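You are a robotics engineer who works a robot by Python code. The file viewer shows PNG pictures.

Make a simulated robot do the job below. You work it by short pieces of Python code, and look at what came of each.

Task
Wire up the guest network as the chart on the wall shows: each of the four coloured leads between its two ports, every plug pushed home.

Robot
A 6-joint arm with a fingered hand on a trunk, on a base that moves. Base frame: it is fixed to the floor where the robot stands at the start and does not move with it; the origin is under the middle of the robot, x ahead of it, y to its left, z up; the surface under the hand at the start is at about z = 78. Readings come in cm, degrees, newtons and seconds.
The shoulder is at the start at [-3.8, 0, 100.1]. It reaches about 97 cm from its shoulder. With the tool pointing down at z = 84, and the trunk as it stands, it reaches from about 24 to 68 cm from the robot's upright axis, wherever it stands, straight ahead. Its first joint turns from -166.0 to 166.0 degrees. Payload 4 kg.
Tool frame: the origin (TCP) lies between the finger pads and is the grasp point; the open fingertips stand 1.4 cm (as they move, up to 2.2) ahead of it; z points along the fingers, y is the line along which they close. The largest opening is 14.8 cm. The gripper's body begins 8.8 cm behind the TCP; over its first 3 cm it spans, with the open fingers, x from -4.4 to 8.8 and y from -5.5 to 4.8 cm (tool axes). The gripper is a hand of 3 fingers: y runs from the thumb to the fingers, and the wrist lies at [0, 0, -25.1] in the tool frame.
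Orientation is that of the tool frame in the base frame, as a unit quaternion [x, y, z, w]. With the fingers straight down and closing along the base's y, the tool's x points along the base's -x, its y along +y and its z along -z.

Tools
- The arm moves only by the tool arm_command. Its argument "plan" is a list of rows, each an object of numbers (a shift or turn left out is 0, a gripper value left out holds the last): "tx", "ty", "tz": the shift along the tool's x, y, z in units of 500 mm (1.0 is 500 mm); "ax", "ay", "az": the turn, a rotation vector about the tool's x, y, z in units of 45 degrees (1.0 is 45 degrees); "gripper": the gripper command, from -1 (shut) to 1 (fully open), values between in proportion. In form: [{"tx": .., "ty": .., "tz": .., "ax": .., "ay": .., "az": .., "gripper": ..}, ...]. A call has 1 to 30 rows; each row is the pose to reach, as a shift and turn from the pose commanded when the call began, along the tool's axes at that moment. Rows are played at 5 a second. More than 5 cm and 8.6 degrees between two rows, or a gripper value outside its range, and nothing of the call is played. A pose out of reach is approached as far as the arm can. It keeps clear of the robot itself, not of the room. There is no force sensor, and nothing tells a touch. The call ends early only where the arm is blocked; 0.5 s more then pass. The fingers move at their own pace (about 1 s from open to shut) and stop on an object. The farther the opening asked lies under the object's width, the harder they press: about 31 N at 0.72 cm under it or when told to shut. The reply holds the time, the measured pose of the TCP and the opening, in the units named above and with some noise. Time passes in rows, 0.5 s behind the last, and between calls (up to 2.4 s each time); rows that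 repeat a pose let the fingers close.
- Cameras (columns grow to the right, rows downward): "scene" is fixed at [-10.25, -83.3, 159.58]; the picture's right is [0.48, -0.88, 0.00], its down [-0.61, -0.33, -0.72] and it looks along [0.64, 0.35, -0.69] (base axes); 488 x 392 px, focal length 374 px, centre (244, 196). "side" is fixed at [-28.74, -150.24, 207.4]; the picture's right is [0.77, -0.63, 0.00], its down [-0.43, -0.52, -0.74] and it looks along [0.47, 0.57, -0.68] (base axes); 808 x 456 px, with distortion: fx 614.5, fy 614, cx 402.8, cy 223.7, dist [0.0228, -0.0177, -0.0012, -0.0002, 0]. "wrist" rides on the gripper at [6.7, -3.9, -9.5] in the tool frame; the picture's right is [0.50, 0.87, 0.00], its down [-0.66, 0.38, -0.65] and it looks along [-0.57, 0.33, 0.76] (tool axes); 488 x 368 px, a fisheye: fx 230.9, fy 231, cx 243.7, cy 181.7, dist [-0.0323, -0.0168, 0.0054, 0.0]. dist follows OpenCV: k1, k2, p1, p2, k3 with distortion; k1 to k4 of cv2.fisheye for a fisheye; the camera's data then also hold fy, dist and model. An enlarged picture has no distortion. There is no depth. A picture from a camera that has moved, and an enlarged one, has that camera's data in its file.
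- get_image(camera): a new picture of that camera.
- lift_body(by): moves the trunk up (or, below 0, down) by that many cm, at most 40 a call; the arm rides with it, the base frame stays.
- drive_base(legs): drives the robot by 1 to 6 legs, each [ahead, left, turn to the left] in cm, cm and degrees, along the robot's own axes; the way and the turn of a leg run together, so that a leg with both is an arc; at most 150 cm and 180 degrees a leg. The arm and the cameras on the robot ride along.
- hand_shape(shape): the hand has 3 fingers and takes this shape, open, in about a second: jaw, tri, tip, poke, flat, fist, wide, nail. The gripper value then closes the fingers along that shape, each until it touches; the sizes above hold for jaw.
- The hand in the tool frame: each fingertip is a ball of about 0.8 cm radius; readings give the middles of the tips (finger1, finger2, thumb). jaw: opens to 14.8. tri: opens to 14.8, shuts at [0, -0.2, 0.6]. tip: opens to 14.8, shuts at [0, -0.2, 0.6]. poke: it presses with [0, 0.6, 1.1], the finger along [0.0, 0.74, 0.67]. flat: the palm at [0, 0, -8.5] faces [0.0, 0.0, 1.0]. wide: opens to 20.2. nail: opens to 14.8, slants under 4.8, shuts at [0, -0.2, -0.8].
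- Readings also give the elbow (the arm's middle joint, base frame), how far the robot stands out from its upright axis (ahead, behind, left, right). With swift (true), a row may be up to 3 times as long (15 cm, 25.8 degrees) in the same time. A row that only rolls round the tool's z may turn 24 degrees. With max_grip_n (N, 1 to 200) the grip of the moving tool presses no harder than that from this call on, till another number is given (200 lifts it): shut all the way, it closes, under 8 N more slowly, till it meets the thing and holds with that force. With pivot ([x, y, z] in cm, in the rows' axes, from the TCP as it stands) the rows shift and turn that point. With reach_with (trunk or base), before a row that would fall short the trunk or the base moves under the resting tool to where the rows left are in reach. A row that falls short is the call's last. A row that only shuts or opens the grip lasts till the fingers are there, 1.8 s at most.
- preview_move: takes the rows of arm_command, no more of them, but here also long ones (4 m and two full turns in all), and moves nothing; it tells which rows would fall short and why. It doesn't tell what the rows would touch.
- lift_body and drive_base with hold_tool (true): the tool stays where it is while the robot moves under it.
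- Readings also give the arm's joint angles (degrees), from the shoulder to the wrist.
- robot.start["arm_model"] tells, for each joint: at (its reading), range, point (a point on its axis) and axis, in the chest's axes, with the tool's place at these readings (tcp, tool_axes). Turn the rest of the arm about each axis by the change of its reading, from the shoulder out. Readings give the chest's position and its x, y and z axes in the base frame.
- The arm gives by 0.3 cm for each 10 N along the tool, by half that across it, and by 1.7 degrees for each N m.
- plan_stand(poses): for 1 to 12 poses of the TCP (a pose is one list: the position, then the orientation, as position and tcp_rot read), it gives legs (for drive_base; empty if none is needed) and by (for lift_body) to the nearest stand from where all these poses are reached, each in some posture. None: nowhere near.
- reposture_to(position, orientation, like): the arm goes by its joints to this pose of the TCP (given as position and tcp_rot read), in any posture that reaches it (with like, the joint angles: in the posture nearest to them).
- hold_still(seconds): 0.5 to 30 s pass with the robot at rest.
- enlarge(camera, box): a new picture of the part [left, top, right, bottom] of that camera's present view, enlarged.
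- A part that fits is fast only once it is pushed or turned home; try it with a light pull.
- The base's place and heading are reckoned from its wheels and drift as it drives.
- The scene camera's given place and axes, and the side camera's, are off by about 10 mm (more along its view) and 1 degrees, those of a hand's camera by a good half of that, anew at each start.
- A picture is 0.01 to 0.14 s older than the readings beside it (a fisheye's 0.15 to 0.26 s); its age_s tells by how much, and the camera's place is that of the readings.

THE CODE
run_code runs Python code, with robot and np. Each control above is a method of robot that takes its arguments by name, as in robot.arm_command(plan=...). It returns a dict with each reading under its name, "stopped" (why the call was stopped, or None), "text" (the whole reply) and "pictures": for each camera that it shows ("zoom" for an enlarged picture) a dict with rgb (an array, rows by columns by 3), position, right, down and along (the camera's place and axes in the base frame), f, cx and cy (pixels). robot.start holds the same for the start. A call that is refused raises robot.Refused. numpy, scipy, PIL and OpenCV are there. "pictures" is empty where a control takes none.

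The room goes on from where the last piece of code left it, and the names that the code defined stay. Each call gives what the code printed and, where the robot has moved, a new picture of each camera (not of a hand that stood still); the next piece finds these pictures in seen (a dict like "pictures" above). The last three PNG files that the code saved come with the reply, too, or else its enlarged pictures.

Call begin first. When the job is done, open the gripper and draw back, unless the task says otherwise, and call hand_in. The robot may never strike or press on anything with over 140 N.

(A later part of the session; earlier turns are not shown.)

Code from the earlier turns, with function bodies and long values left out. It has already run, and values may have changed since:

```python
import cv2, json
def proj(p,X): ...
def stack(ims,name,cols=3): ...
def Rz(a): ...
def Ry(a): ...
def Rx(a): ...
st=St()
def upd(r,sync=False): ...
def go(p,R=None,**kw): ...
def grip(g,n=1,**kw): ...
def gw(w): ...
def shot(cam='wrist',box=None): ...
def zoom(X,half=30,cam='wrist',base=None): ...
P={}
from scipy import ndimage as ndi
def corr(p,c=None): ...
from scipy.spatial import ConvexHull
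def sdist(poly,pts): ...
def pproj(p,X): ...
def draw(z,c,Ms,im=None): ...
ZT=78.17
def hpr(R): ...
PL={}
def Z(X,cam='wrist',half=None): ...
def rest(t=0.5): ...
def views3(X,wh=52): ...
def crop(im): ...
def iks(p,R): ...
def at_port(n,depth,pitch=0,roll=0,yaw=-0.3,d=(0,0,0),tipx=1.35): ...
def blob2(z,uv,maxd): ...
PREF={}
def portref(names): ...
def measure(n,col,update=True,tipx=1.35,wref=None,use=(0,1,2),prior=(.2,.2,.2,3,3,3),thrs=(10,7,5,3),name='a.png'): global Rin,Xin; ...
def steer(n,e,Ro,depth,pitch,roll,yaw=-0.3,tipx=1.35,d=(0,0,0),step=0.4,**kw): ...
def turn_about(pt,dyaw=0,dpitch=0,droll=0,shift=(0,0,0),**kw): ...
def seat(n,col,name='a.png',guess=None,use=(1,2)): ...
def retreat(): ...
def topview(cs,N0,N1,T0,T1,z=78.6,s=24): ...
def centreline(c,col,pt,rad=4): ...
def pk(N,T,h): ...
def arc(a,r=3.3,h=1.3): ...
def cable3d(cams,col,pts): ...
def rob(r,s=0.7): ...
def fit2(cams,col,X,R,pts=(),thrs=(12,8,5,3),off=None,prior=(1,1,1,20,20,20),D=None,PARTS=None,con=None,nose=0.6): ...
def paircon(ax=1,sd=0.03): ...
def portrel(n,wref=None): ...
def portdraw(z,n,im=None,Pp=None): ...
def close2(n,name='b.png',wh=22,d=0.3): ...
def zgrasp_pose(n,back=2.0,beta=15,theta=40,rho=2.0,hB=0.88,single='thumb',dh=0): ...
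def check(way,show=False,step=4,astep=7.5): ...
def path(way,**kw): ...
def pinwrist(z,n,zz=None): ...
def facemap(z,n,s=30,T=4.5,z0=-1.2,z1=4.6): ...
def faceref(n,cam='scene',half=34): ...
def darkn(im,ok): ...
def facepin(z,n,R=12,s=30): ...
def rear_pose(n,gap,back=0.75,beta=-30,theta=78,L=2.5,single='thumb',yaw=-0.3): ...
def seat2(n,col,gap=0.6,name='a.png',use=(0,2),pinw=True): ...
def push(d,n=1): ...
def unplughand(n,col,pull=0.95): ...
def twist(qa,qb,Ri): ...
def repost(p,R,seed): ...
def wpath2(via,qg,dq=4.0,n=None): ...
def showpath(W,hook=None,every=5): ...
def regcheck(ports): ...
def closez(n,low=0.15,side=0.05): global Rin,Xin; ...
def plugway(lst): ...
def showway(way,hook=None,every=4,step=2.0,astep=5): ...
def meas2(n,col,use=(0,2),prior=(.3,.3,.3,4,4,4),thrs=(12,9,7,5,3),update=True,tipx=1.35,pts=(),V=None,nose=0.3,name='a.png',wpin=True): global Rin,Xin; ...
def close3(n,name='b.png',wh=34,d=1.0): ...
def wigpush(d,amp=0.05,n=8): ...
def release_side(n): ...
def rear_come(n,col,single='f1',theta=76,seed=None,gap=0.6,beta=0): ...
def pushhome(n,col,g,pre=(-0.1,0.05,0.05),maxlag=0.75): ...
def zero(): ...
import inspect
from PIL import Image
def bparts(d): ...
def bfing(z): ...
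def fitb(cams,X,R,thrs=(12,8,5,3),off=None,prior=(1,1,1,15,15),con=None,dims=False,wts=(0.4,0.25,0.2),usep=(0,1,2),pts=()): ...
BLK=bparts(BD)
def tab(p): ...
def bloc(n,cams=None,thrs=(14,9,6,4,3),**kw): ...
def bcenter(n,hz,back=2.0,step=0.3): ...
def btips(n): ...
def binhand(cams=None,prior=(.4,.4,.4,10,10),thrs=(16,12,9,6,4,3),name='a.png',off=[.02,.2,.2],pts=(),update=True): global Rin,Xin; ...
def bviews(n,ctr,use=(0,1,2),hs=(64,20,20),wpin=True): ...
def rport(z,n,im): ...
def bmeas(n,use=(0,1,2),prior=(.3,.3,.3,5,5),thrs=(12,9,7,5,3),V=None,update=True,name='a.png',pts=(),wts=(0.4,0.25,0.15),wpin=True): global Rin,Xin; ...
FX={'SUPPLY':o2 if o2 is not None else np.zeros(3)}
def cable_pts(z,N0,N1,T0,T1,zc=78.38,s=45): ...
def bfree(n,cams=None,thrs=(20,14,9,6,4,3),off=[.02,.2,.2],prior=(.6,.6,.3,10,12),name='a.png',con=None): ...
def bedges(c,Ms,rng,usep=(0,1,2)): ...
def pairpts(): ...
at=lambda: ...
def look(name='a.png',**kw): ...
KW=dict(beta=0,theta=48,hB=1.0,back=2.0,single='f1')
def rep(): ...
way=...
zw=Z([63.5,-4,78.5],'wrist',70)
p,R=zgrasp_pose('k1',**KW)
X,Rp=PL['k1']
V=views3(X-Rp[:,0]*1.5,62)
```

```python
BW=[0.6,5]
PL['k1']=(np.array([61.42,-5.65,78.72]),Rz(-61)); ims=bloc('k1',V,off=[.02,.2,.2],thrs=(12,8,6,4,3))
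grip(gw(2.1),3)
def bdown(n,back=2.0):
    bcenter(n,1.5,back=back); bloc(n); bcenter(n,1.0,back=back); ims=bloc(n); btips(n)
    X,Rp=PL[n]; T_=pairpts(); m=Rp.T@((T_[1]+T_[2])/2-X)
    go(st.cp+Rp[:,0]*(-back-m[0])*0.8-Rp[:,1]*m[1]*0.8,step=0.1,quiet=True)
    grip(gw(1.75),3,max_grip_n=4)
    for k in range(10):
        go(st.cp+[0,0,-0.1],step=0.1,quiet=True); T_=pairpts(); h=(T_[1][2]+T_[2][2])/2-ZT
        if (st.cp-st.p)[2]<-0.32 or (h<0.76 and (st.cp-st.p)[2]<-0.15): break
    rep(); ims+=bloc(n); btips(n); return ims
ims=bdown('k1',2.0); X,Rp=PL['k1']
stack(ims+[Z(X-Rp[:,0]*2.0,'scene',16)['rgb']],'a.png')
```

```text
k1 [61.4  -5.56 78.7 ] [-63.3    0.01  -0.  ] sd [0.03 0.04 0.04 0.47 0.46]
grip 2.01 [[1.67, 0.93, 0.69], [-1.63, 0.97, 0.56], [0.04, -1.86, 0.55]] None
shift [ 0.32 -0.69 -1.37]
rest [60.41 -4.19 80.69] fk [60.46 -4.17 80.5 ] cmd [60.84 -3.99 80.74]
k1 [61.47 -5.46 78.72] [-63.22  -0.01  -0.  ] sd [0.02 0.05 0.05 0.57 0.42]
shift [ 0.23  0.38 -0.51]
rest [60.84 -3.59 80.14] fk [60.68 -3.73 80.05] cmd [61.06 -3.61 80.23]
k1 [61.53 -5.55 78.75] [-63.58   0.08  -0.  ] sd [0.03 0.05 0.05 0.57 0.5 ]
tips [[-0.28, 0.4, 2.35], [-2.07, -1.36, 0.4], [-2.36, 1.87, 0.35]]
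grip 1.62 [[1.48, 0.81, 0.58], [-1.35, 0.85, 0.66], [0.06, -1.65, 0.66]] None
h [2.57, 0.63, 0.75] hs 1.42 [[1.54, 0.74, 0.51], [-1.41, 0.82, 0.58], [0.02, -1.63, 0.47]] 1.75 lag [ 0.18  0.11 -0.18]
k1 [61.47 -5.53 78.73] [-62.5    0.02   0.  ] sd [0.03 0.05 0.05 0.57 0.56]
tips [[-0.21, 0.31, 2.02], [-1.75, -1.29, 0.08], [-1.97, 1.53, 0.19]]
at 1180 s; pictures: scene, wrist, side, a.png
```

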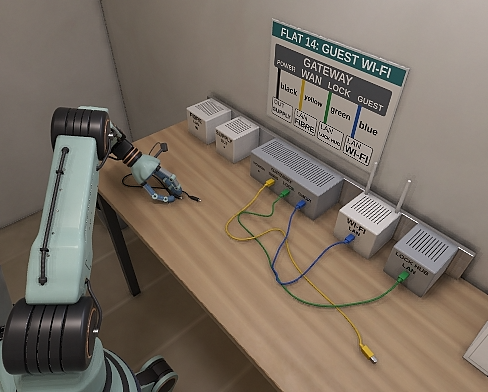

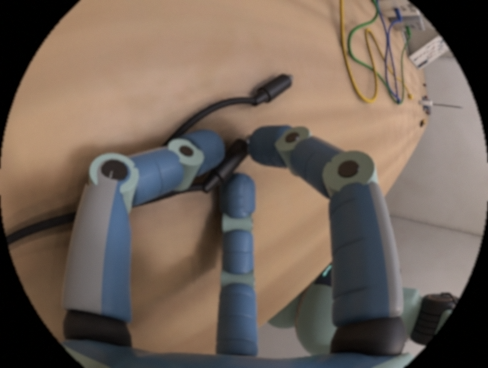

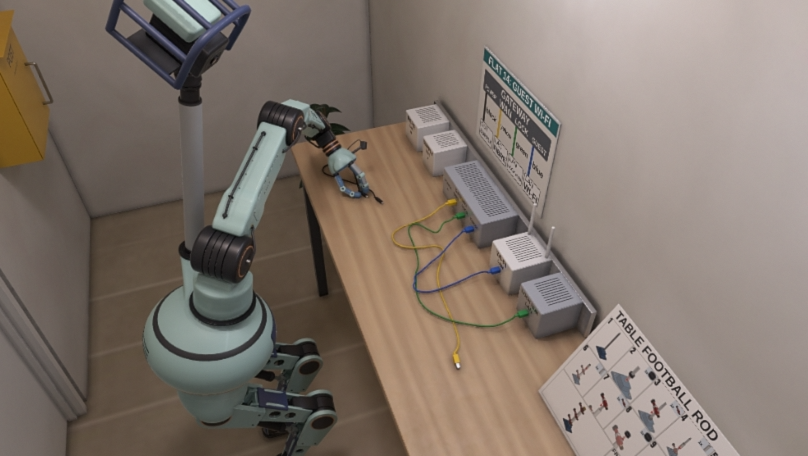

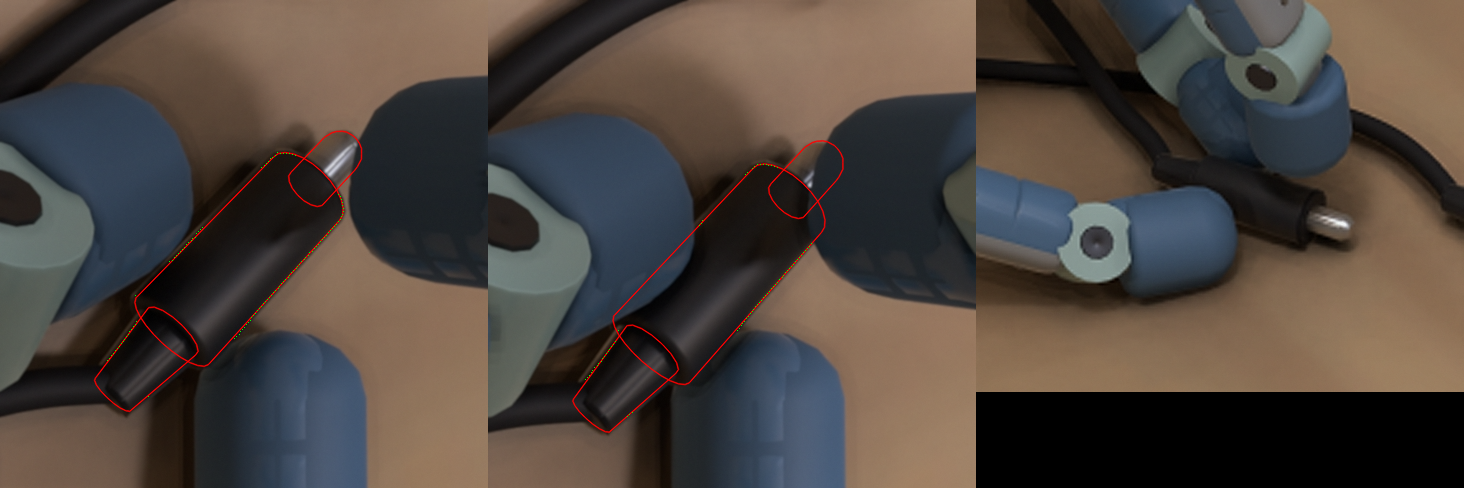

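```python
go(st.cp+[0,0,-0.1]-Rp[:,1]*0.08,step=0.1,quiet=True); rep()
grip(gw(1.35),3,max_grip_n=5); go(st.cp+[0,0,-0.1],step=0.1,quiet=True); rep()
grip(gw(0.9),3,max_grip_n=7); go(st.cp+[0,0,-0.05],step=0.1,quiet=True); rep()
grip(gw(0.45),3,max_grip_n=10); rep(); btips('k1')
Xin,Rin=st.R.T@(X-st.p),st.R.T@Rp
stack([Z(X-Rp[:,0]*1.0,'wrist',48)['rgb'],Z(X-Rp[:,0]*1.5,'scene',14)['rgb'],crop(Z(X-Rp[:,0]*1.5,'side',16)['rgb'])],'b.png')
go(st.cp+[0,0,1.6],step=0.2,quiet=True); rep(); BW=[1,2]; look()
```

```text
h [2.58, 0.77, 0.71] hs 1.44 [[1.54, 0.74, 0.51], [-1.35, 0.93, 0.51], [0.02, -1.61, 0.55]] 1.69 lag [ 0.11  0.04 -0.29]
grip 1.13 [[1.13, 0.75, 0.53], [-1.17, 0.9, 0.65], [0.03, -1.21, 0.52]] None
h [2.26, 0.7, 0.81] hs 1.18 [[1.13, 0.75, 0.53], [-1.21, 0.85, 0.65], [-0.05, -1.21, 0.49]] 1.26 lag [ 0.28  0.17 -0.35]
grip 1.23 [[0.54, 0.37, 0.24], [-0.98, 0.91, 0.52], [0.01, -1.16, 0.42]] None
h [1.76, 0.78, 0.73] hs 1.15 [[0.54, 0.37, 0.24], [-0.98, 0.91, 0.52], [0.01, -1.16, 0.42]] 1.22 lag [ 0.2  -0.04 -0.22]
grip 1.18 [[0.45, 0.22, 0.2], [-0.99, 0.8, 0.51], [0.01, -1.16, 0.42]] None
h [1.68, 0.75, 0.74] hs 1.10 [[0.45, 0.22, 0.2], [-0.99, 0.8, 0.51], [0.01, -1.16, 0.42]] 1.18 lag [ 0.22 -0.01 -0.23]
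tips [[-1.36, 0.11, 1.12], [-1.7, -1.13, 0.2], [-1.95, 1.06, 0.18]]
h [3.05, 1.79, 1.94] hs 1.13 [[0.59, 0.32, 0.17], [-1.18, 0.75, 0.6], [0.0, -1.18, 0.44]] 1.18 lag [0.16 0.17 0.14]
in hand [0.25 0.26 2.25] world [61.6  -5.76 79.59] [-61.17   1.86  -0.36] sd [0.06 0.04 0.12 0.84 0.61] off [[0.0, -0.0, 0.0], [-0.11, 0.05, 0.07], [-0.12, 0.05, -0.3]]
 tips [[-1.38, 0.08, 1.59], [-1.88, -1.18, 0.3], [-2.01, 1.08, 0.46]]
at 1187 s; pictures: scene, wrist, side, b.png, a.png
```

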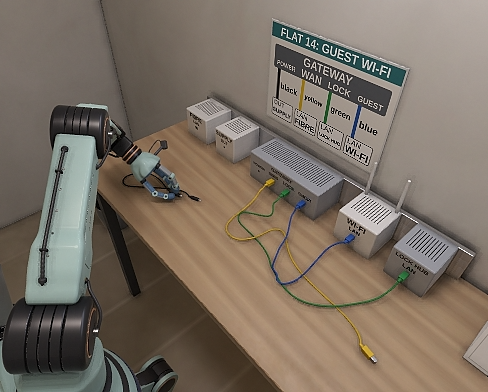

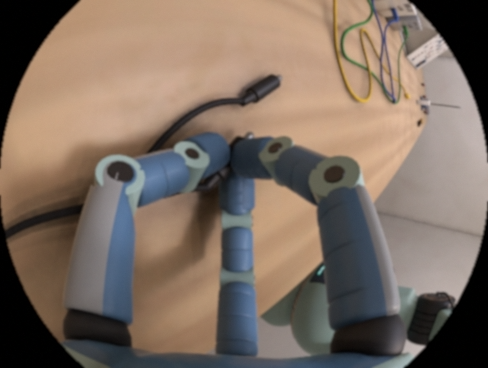

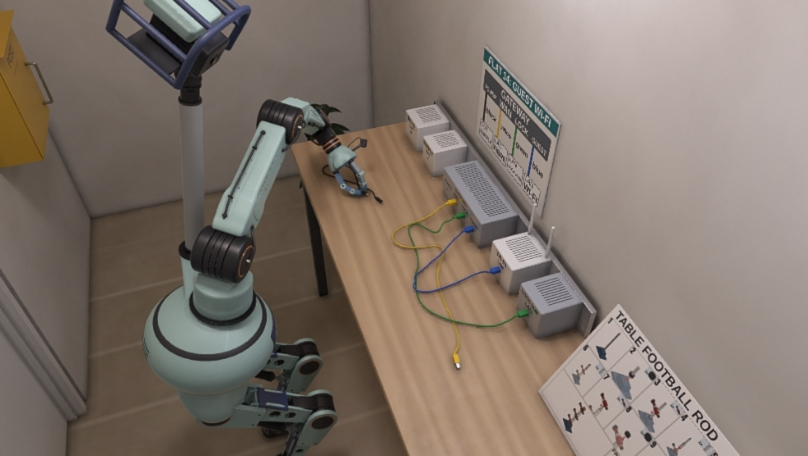

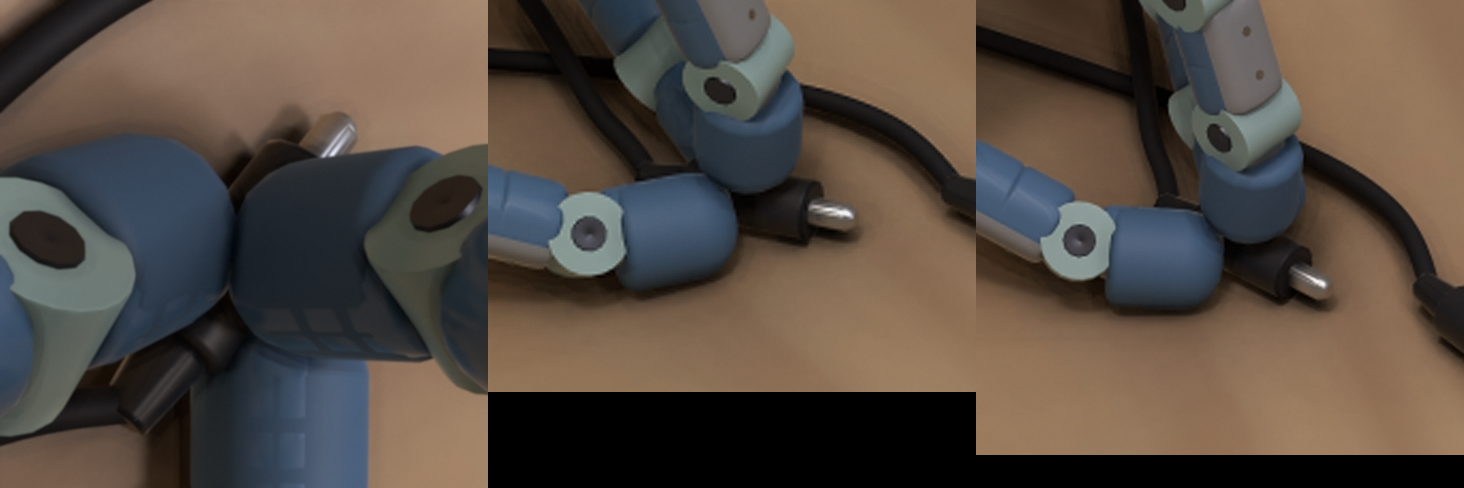

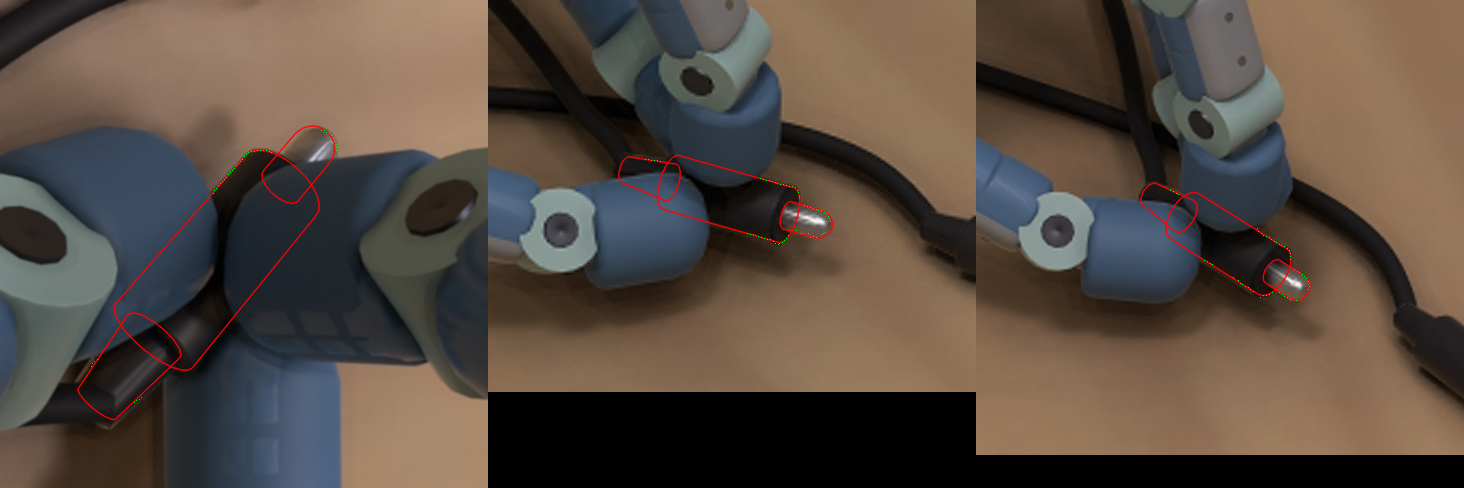

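```python
Rin=Rin@Rx(-hpr(st.R@Rin)[2])
way=plugway([([62.5,-5.5,81.2],-58,2,0),([68,-3.5,82],-40,2,0),([75,0,82.5],-15,1,0)])+[at_port('SUPPLY',-5,0,0,0,d=(0,0,0.1),tipx=0.95),at_port('SUPPLY',-2.0,0,0,0,d=(0.2,0,0.2),tipx=0.95)]
path(way,step=1.0,astep=3); rest(); rep()
BW=[1,2]; e,Ro=bmeas('SUPPLY',thrs=(16,12,9,7,5,3))
```

```text
at [80.8   1.32 83.91] err [-0.33 -0.18 -0.25] [-0.05  0.38  0.05] w 1.21 j [-42.7, 44.6, 0.0, 77.3, 96.9, -35.1, -16.0]
rest [80.8   1.32 83.93] fk [80.85  1.37 83.92] cmd [81.14  1.5  84.16]
h [6.16, 4.9, 5.02] hs 1.10 [[0.59, 0.32, 0.17], [-1.07, 0.72, 0.66], [0.0, -1.18, 0.44]] 1.21 lag [0.33 0.18 0.23]
facepin 0.94 [ 0.15  0.31 -0.03]
tip-port [-1.7   0.02 -0.1 ] hpr [ 2.04 -0.8  -0.06] sd [0.03 0.03 0.04 2.47 1.58] moved [ 0.44  0.2  -0.05] off [0. 0. 0.]
at 1194 s; pictures: scene, wrist, side, a.png
```

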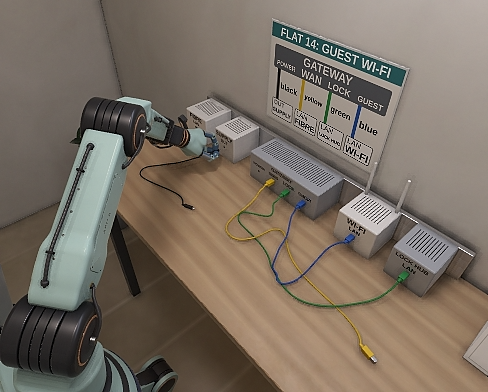

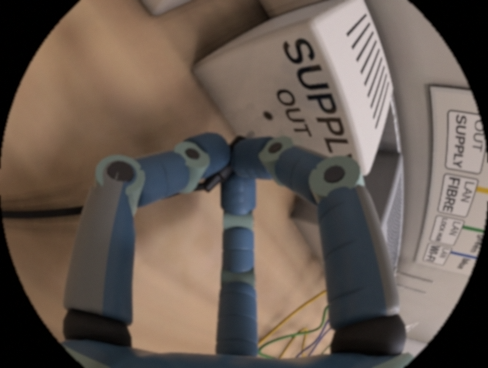

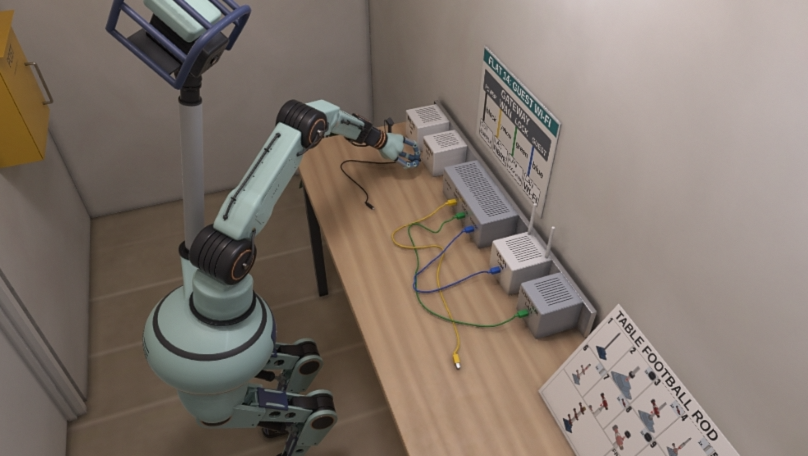

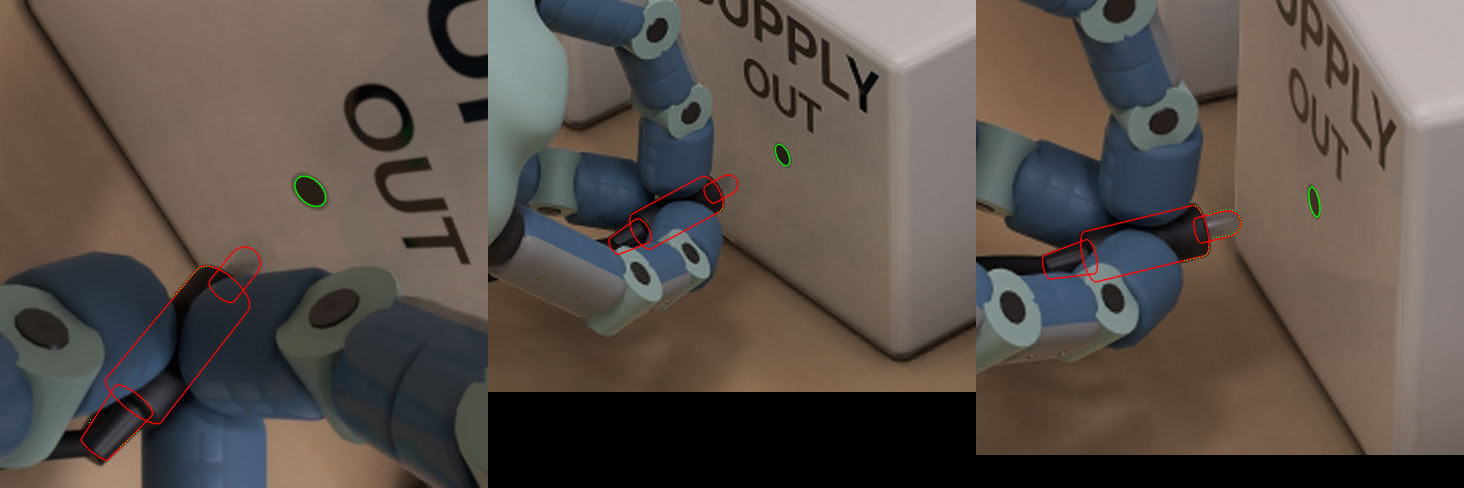

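```python
FM=[True]
def bedges(c,Ms,rng,usep=(0,1,2)):
    a=c['_a']; F=c['_fb']; H,W=F.shape; UV=[pproj(c,m) for m in Ms]; out=[]
    for ip in range(3):
        o_=[]; poly=UV[ip][ConvexHull(UV[ip]).vertices]; ce=poly.mean(0); poly=np.vstack([poly,poly[:1]])
        cum=np.r_[0,np.cumsum(np.linalg.norm(np.diff(poly,axis=0),axis=1))]
        for s_ in (np.arange(0,cum[-1],2.5) if ip in usep else []):
            i=np.searchsorted(cum,s_,'right')-1; t=(poly[i+1]-poly[i])/(cum[i+1]-cum[i]); x=poly[i]+t*(s_-cum[i]); n=np.array([t[1],-t[0]]); n*=np.sign(n@(x-ce))
            if any(sdist(UV[j],x[None])[0]<3 for j in range(3) if j!=ip): continue
            if ip==1 and np.linalg.norm(x-UV[1][16:].mean(0))<np.ptp(UV[1][16:],axis=0).max()*0.9: continue
            if not(rng+6<x[0]<W-rng-6 and rng+6<x[1]<H-rng-6): continue
            k=np.arange(-rng-3,rng+3.1,.5); pr=np.mean([np.stack([ndi.map_coordinates(a[...,ch],(x[1]+n[1]*k+t[1]*o,x[0]+n[0]*k+t[0]*o),order=1) for ch in range(3)],1) for o in(-1,0,1)],0)
            lum=pr.sum(1)+30; ch=(pr[:,0]-pr[:,2])/lum; ll=np.log(lum); co,ci=np.roll(ch,-6),np.roll(ch,6)
            if ip<2:
                g=np.gradient(lum)/np.maximum(np.roll(lum,-6),120)*1.5 if FM[0] else BW[0]*np.gradient(ll)+BW[1]*np.gradient(ch)
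                ok=(co>0.05)&(np.roll(lum,-6)>1.25*np.roll(lum,4))&(np.roll(lum,-6)>125)&(ci>-0.04)
            else:
                g=np.abs(np.gradient(ch))*4+np.abs(np.gradient(ll))*(0.5 if FM[0] else 0); ok=(ci>-0.01)&(co>0.06)&(co>ci-0.005)
            g=g*ok; g[:6]=0; g[-6:]=0
            j=np.argmax(g*np.exp(-0.5*(k/rng/1.0)**2)); y=x+n*k[j]
            if g[j]>(0.02 if ip<2 else 0.01) and 6<j<len(k)-7 and not F[int(y[1]),int(y[0])]: o_.append(y)
        out.append(np.array(o_).reshape(-1,2))
    return out
def bfing(z):
    a=ndi.gaussian_filter(z['rgb'].astype(float),(1,1,0)); s_=a.sum(2)+10
    f=((a[...,2]-a[...,0])/s_>0.075)|((a[...,1]-a[...,0])/s_>0.035)
    return ndi.binary_dilation(ndi.binary_opening(f,iterations=2),iterations=2)
def bviews(n,ctr,use=(0,1,2),hs=(44,13,14),wpin=True):
    V=[]
    for k in use:
        z=Z(ctr,['wrist','scene','side'][k],hs[k])
        if k==0:
            o=None
            if wpin:
                zz=Z(P[n]+[-0.5,0,0.5],'wrist',64); o=facepin(zz,n,R=18)
                if o is not None: o=o+FX.get(n,0)
                if wpin=='hole':
                    if o is not None: zz['position']=zz['position']+o
                    o2=pinwrist(zz,n)
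                    if o2 is not None and np.linalg.norm(o2)<0.2: o=o+o2
                if o is not None: o=o+zz.get('_d',0)
            z['sd']=0.12 if o is None else 0.03
            if o is not None: z['position']=z['position']+o; bviews.wo=o
        else: z['position']=z['position']+PREF[n,z['cam']]; z['sd']=0.02
        V.append(z)
    return V
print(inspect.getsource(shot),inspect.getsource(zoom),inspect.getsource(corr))
for z in bmeas.V: z['_a']=None
e,Ro=bmeas('SUPPLY',V=bmeas.V,thrs=(8,6,4,3))
```

```text
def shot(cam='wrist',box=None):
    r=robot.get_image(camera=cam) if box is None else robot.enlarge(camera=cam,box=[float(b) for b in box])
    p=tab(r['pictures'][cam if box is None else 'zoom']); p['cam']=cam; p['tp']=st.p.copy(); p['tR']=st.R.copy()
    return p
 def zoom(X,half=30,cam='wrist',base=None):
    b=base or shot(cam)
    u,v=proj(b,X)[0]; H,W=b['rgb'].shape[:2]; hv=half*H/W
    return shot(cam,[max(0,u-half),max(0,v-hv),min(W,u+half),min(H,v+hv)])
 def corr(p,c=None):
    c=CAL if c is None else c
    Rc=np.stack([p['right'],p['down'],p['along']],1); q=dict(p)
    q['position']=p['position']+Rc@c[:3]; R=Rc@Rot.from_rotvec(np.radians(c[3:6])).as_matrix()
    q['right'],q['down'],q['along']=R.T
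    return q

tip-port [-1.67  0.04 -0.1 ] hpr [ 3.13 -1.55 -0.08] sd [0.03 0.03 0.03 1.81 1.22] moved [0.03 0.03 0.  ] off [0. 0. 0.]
at 1194 s; pictures: a.png
```

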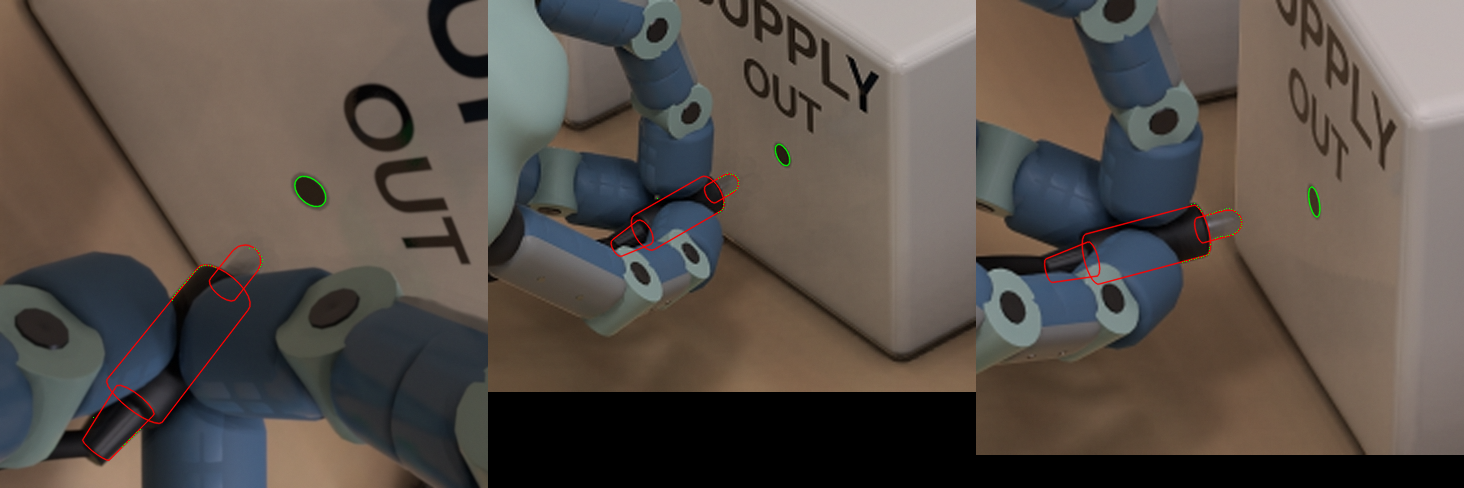

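```python
def bviews(n,ctr,use=(0,1,2),hs=(58,13,14),wpin=True):
    V=[]
    for k in use:
        z=Z(ctr+([0.6,0,0.3] if k==0 else 0),['wrist','scene','side'][k],hs[k])
        if k==0:
            o=facepin(z,n,R=18) if wpin else None
            z['sd']=0.12 if o is None else 0.03
            if o is not None: o=o+FX.get(n,0); z['position']=z['position']+o; bviews.wo=o
        else: z['position']=z['position']+PREF[n,z['cam']]; z['sd']=0.02
        V.append(z)
    return V
steer('SUPPLY',e,Rz(2.3)@Ry(-1.3),-0.7,0.5,0,yaw=-0.3,tipx=0.95,d=(0,0,0.05),step=0.2); rest(); rep()
e,Ro=bmeas('SUPPLY',thrs=(14,10,7,5,3))
```

```text
at [81.99  1.47 84.12] err [-0.16 -0.14 -0.31] [-0.2   0.17 -0.04] w 1.21 j [-42.5, 46.6, 0.0, 71.6, 104.8, -37.4, -23.0]
rest [81.96  1.47 84.16] fk [81.98  1.42 84.09] cmd [82.15  1.61 84.43]
h [6.37, 5.13, 5.25] hs 1.10 [[0.59, 0.32, 0.17], [-1.07, 0.72, 0.66], [0.0, -1.18, 0.44]] 1.21 lag [0.19 0.14 0.27]
facepin 0.85 [ 0.14  0.24 -0.03]
tip-port [-0.6   0.1   0.04] hpr [ 0.57  0.33 -0.27] sd [0.03 0.03 0.03 1.52 1.01] moved [-0.04  0.06 -0.  ] off [0.01 0.   0.  ]
at 1196 s; pictures: scene, wrist, side, a.png
```

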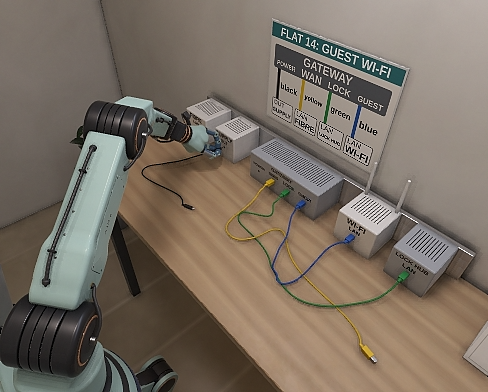

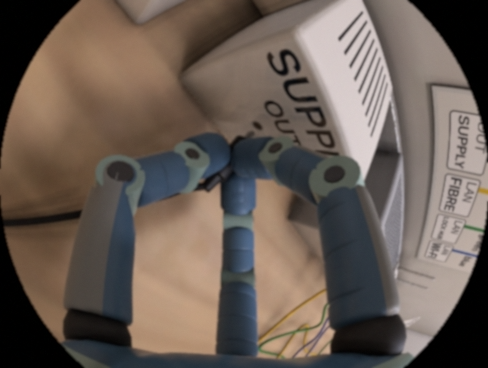

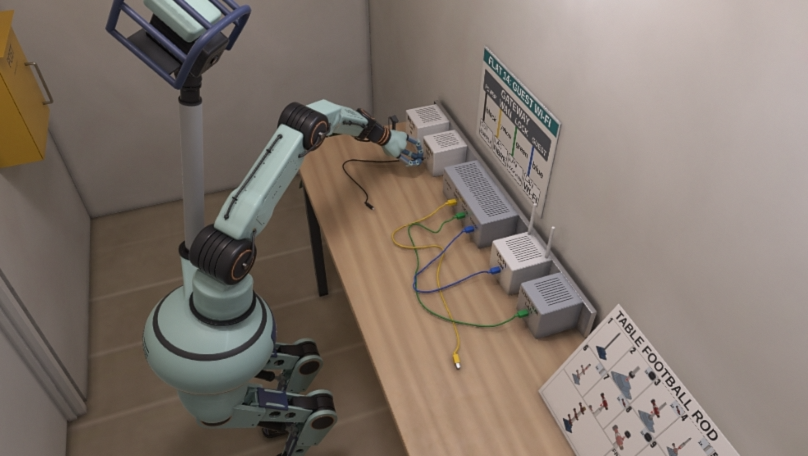

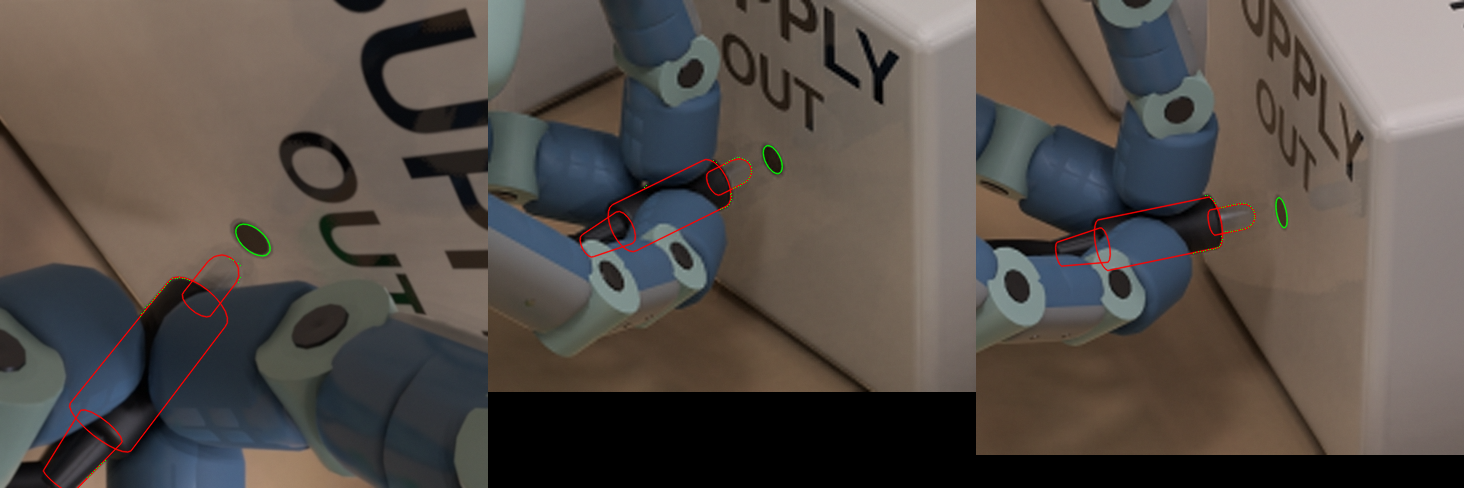

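```python
def creep(n,e,upto,dx=0.2,zb=0.04,tol=0.07,maxit=10,gain=0.7):
    f0=np.array(st.r['fingertips'])
    for k in range(maxit):
        lat=np.array([-e[1],zb-e[2]]); ok=np.linalg.norm(lat)<tol
        if e[0]>upto-0.05 and ok: break
        fx=min(dx,upto-e[0]) if (ok or e[0]<-0.25) else 0.02
        go(st.cp+[max(fx,0.02),*(lat*gain)],step=0.1,quiet=True); rest_=robot.hold_still(seconds=0.5); upd(rest_)
        e,Ro=bmeas(n,thrs=(12,9,6,4,3),prior=(.2,.2,.2,2,2)); rep()
        if np.abs(np.array(st.r['fingertips'])-f0).max()>0.12: print('fingers moved'); break
    return e
e=creep('SUPPLY',e,-0.05)
close3('SUPPLY',d=0.4,wh=24)
```

```text
facepin 0.79 [ 0.23  0.36 -0.03]
tip-port [-0.42 -0.03  0.12] hpr [ 0.72  0.19 -0.09] sd [0.03 0.03 0.03 1.25 0.93] moved [ 0.08 -0.04  0.07] off [0.02 0.01 0.  ]
h [6.38, 5.14, 5.26] hs 1.10 [[0.59, 0.32, 0.17], [-1.07, 0.72, 0.66], [0.0, -1.18, 0.44]] 1.21 lag [0.3  0.18 0.26]
facepin 0.77 [ 0.14  0.23 -0.03]
tip-port [-0.2   0.06  0.1 ] hpr [ 0.68 -0.06 -0.14] sd [0.03 0.03 0.03 1.24 0.86] moved [-0.06 -0.04 -0.01] off [0.01 0.01 0.  ]
h [6.37, 5.13, 5.25] hs 1.10 [[0.59, 0.32, 0.17], [-1.07, 0.72, 0.66], [0.0, -1.18, 0.44]] 1.21 lag [0.22 0.07 0.21]
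facepin 0.78 [ 0.15  0.23 -0.03]
tip-port [-0.2   0.05  0.1 ] hpr [ 0.61  0.04 -0.04] sd [0.03 0.03 0.03 1.19 0.82] moved [-0.   -0.01  0.  ] off [0.01 0.01 0.  ]
h [6.37, 5.13, 5.25] hs 1.10 [[0.59, 0.32, 0.17], [-1.07, 0.72, 0.66], [0.0, -1.18, 0.44]] 1.21 lag [0.24 0.03 0.17]
facepin 0.81 [ 0.12  0.35 -0.11]
tip-port [-0.28 -0.03 -0.  ] hpr [ 0.68  0.06 -0.04] sd [0.03 0.03 0.03 1.24 0.88] moved [ 0.01 -0.01 -0.04] off [0.01 0.01 0.  ]
h [6.31, 5.07, 5.19] hs 1.10 [[0.59, 0.32, 0.17], [-1.07, 0.72, 0.66], [0.0, -1.18, 0.44]] 1.21 lag [0.34 0.06 0.19]
facepin 0.74 [0.2  0.24 0.01]
tip-port [-0.05  0.07 -0.01] hpr [ 0.38  0.17 -0.04] sd [0.03 0.03 0.03 1.13 0.79] moved [-0.05  0.07  0.09] off [0.01 0.01 0.  ]
h [6.21, 4.97, 5.09] hs 1.10 [[0.59, 0.32, 0.17], [-1.07, 0.72, 0.66], [0.0, -1.18, 0.44]] 1.21 lag [0.26 0.05 0.32]
facepin 0.72 [ 0.18  0.27 -0.03]
tip-port [ 0.05 -0.04  0.14] hpr [ 0.13  0.41 -0.04] sd [0.03 0.03 0.03 1.22 0.83] moved [ 0.07  0.07 -0.08] off [0.01 0.   0.  ]
h [6.44, 5.2, 5.32] hs 1.10 [[0.59, 0.32, 0.17], [-1.07, 0.72, 0.66], [0.0, -1.18, 0.44]] 1.21 lag [0.25 0.18 0.12]
facepin 0.74 [ 0.18  0.26 -0.02]
tip-port [ 0.09 -0.04  0.04] hpr [ 0.56 -0.03 -0.03] sd [0.03 0.03 0.03 1.3  0.9 ] moved [-0.1  -0.03  0.08] off [0.02 0.01 0.  ]
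h [6.26, 5.04, 5.11] hs 1.06 [[0.59, 0.32, 0.17], [-1.06, 0.69, 0.63], [0.0, -1.14, 0.52]] 1.11 lag [0.14 0.18 0.23]
at 1204 s; pictures: scene, wrist, side, a.png, b.png
```

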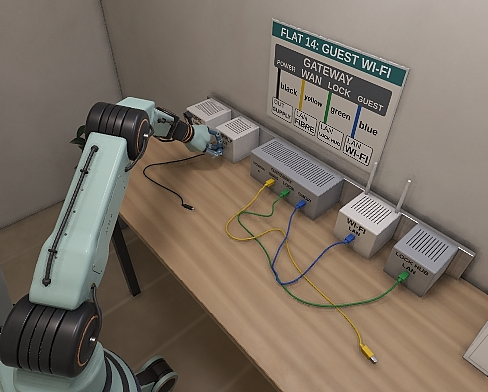

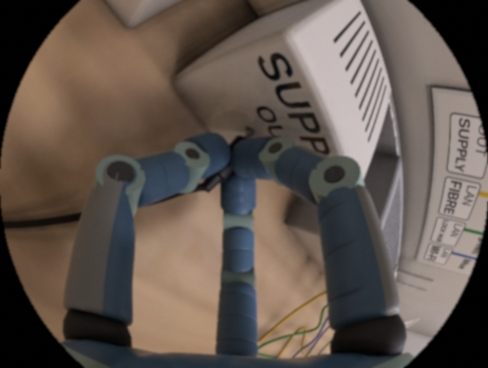

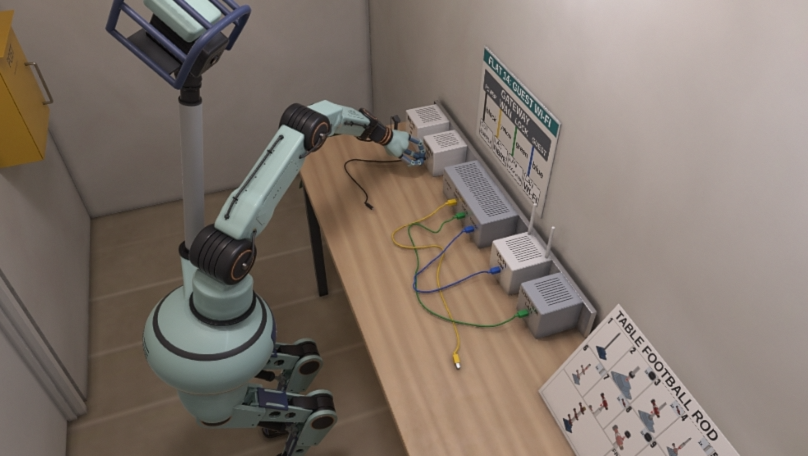

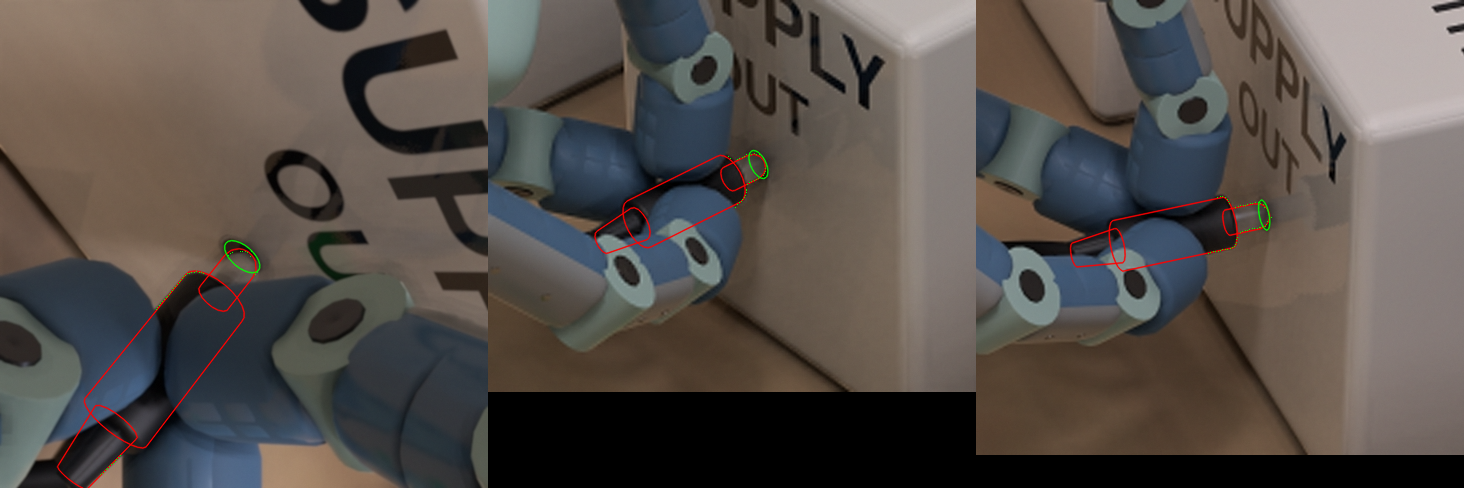

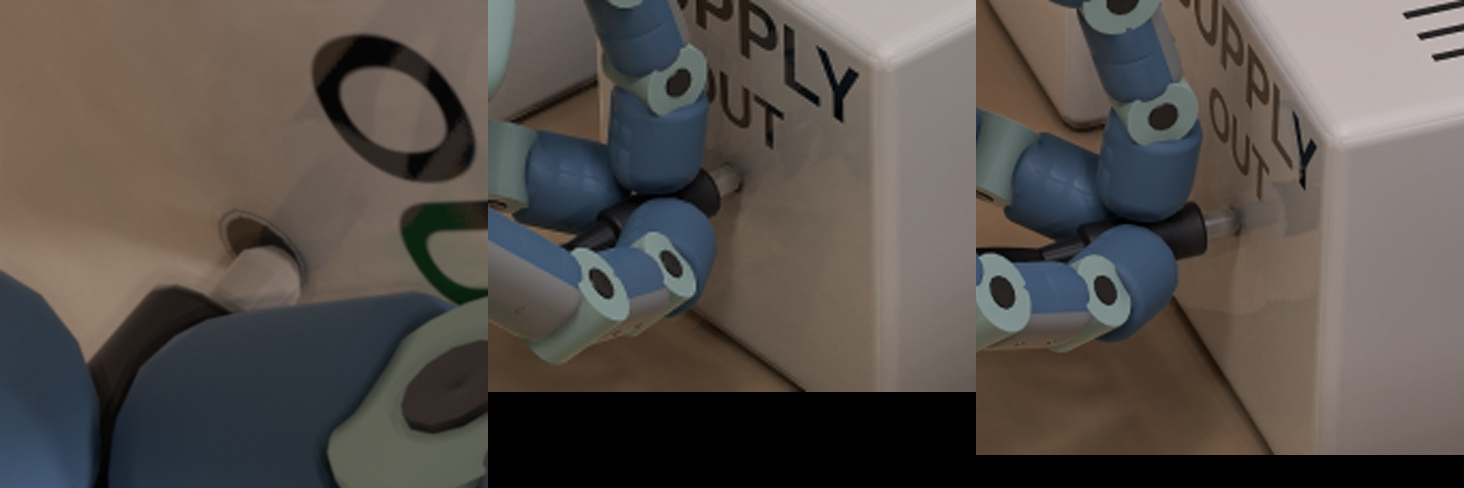

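```python
go(st.cp+[0.0,0.09,0.0],step=0.1,quiet=True); upd(robot.hold_still(seconds=0.5)); rep()
e,Ro=bmeas('SUPPLY',thrs=(12,9,6,4,3),prior=(.2,.2,.2,2,2))
def bclose(n,name='b.png'):
    z=Z(P[n]-[0.2,0,0],'wrist',13); z2=Z(P[n]-[0.3,0,0],'side',6); z3=Z(P[n]-[0.3,0,0],'scene',5)
    en=lambda im:np.clip((im.astype(float)-10)*1.7,0,255).astype(np.uint8)
    stack([en(z['rgb']),en(z3['rgb']),en(crop(z2['rgb']))],name)
bclose('SUPPLY')
```

```text
h [6.5, 5.28, 5.35] hs 1.06 [[0.59, 0.32, 0.17], [-1.06, 0.69, 0.63], [0.0, -1.14, 0.52]] 1.11 lag [ 0.09  0.14 -0.01]
facepin 0.71 [ 0.22  0.29 -0.01]
tip-port [0.14 0.04 0.09] hpr [ 1.49  0.84 -0.03] sd [0.03 0.03 0.03 1.27 0.9 ] moved [-0.   -0.05 -0.19] off [0.02 0.   0.  ]
at 1205 s; pictures: scene, wrist, side, a.png, b.png
```

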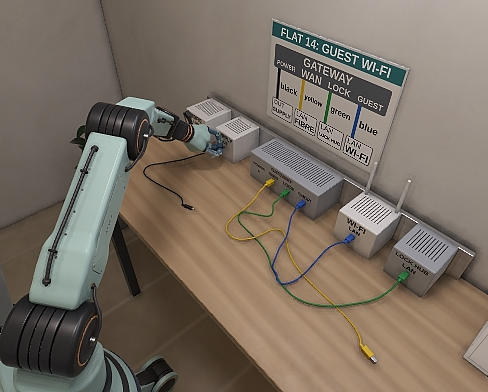

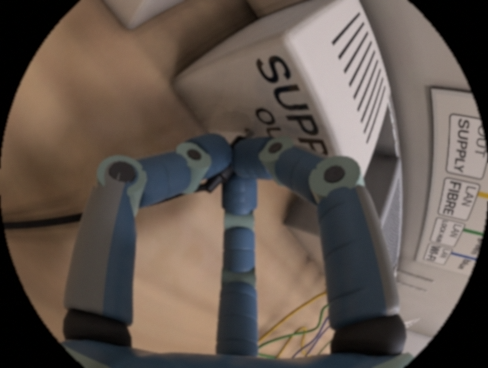

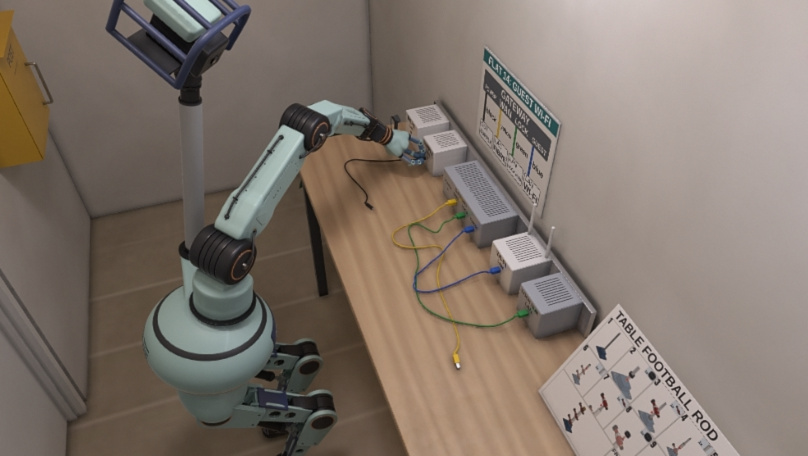

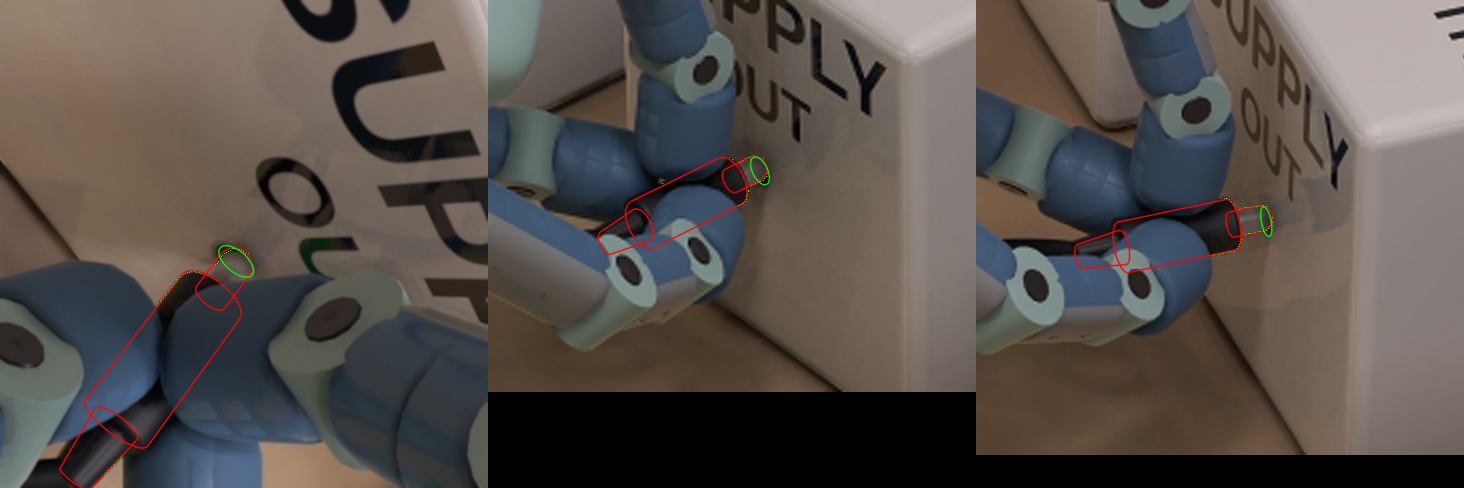

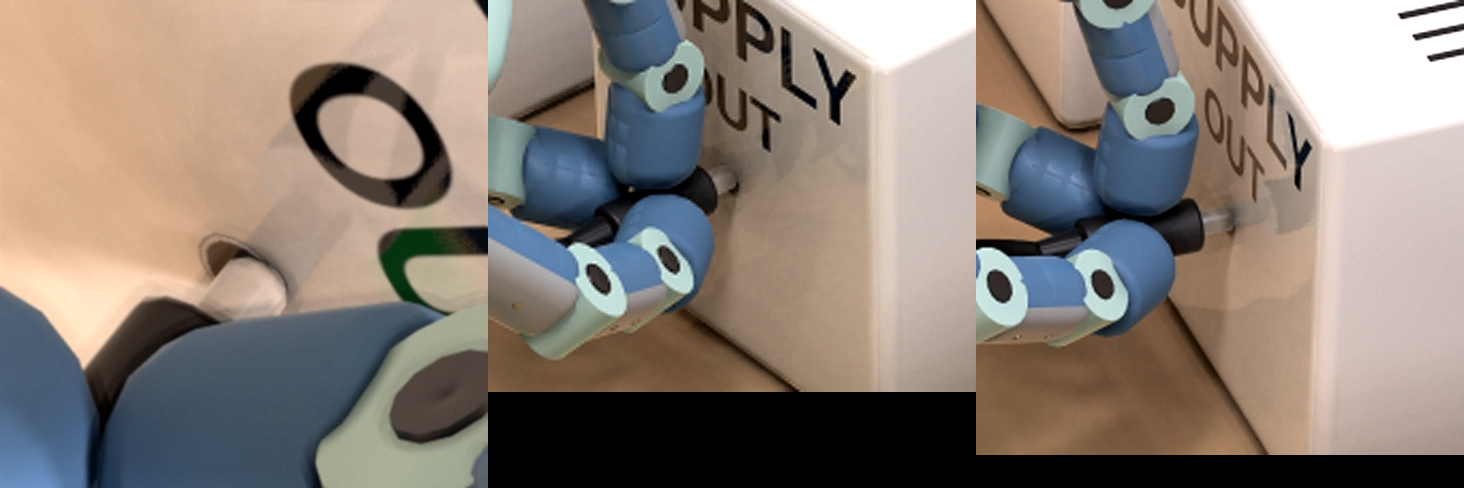

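```python
FX['SUPPLY']=FX['SUPPLY']+np.array([0,-0.06,0.035])
go(st.cp+[0.0,0.0,-0.12],step=0.1,quiet=True); upd(robot.hold_still(seconds=0.5)); rep()
e,Ro=bmeas('SUPPLY',thrs=(12,9,6,4,3),prior=(.2,.2,.2,2,2))
def bclose(n,name='b.png'):
    out=[]
    for cam,h_ in (('wrist',13),('scene',5),('side',6)):
        z=Z(P[n]-[0.3,0,0],cam,h_); im=np.clip((z['rgb'].astype(float)-10)*1.7,0,255).astype(np.uint8); H,W=im.shape[:2]
        if cam!='wrist': z['position']=z['position']+PREF[n,cam]
        u,v=proj(z,P[n]-[0.35,0,0])[0]; r_=110 if cam=='wrist' else 60
        out.append(cv2.resize(cv2.getRectSubPix(im,(2*r_,2*r_),(float(u),float(v))),(488,488),interpolation=cv2.INTER_CUBIC))
    stack(out,name)
bclose('SUPPLY')
```

```text
h [6.22, 5.19, 5.13] hs 0.83 [[0.88, 0.38, 0.39], [-0.66, 0.43, 0.48], [0.05, -1.06, 0.41]] 0.94 lag [0.23 0.15 0.22]
facepin 0.72 [0.23 0.27 0.01]
tip-port [-0.03  0.05 -0.3 ] hpr [ 1.64  0.75 -0.04] sd [0.08 0.12 0.13 1.99 1.99] moved [-0.03  0.01 -0.04] off [0. 0. 0.]
at 1207 s; pictures: scene, wrist, side, a.png, b.png
```

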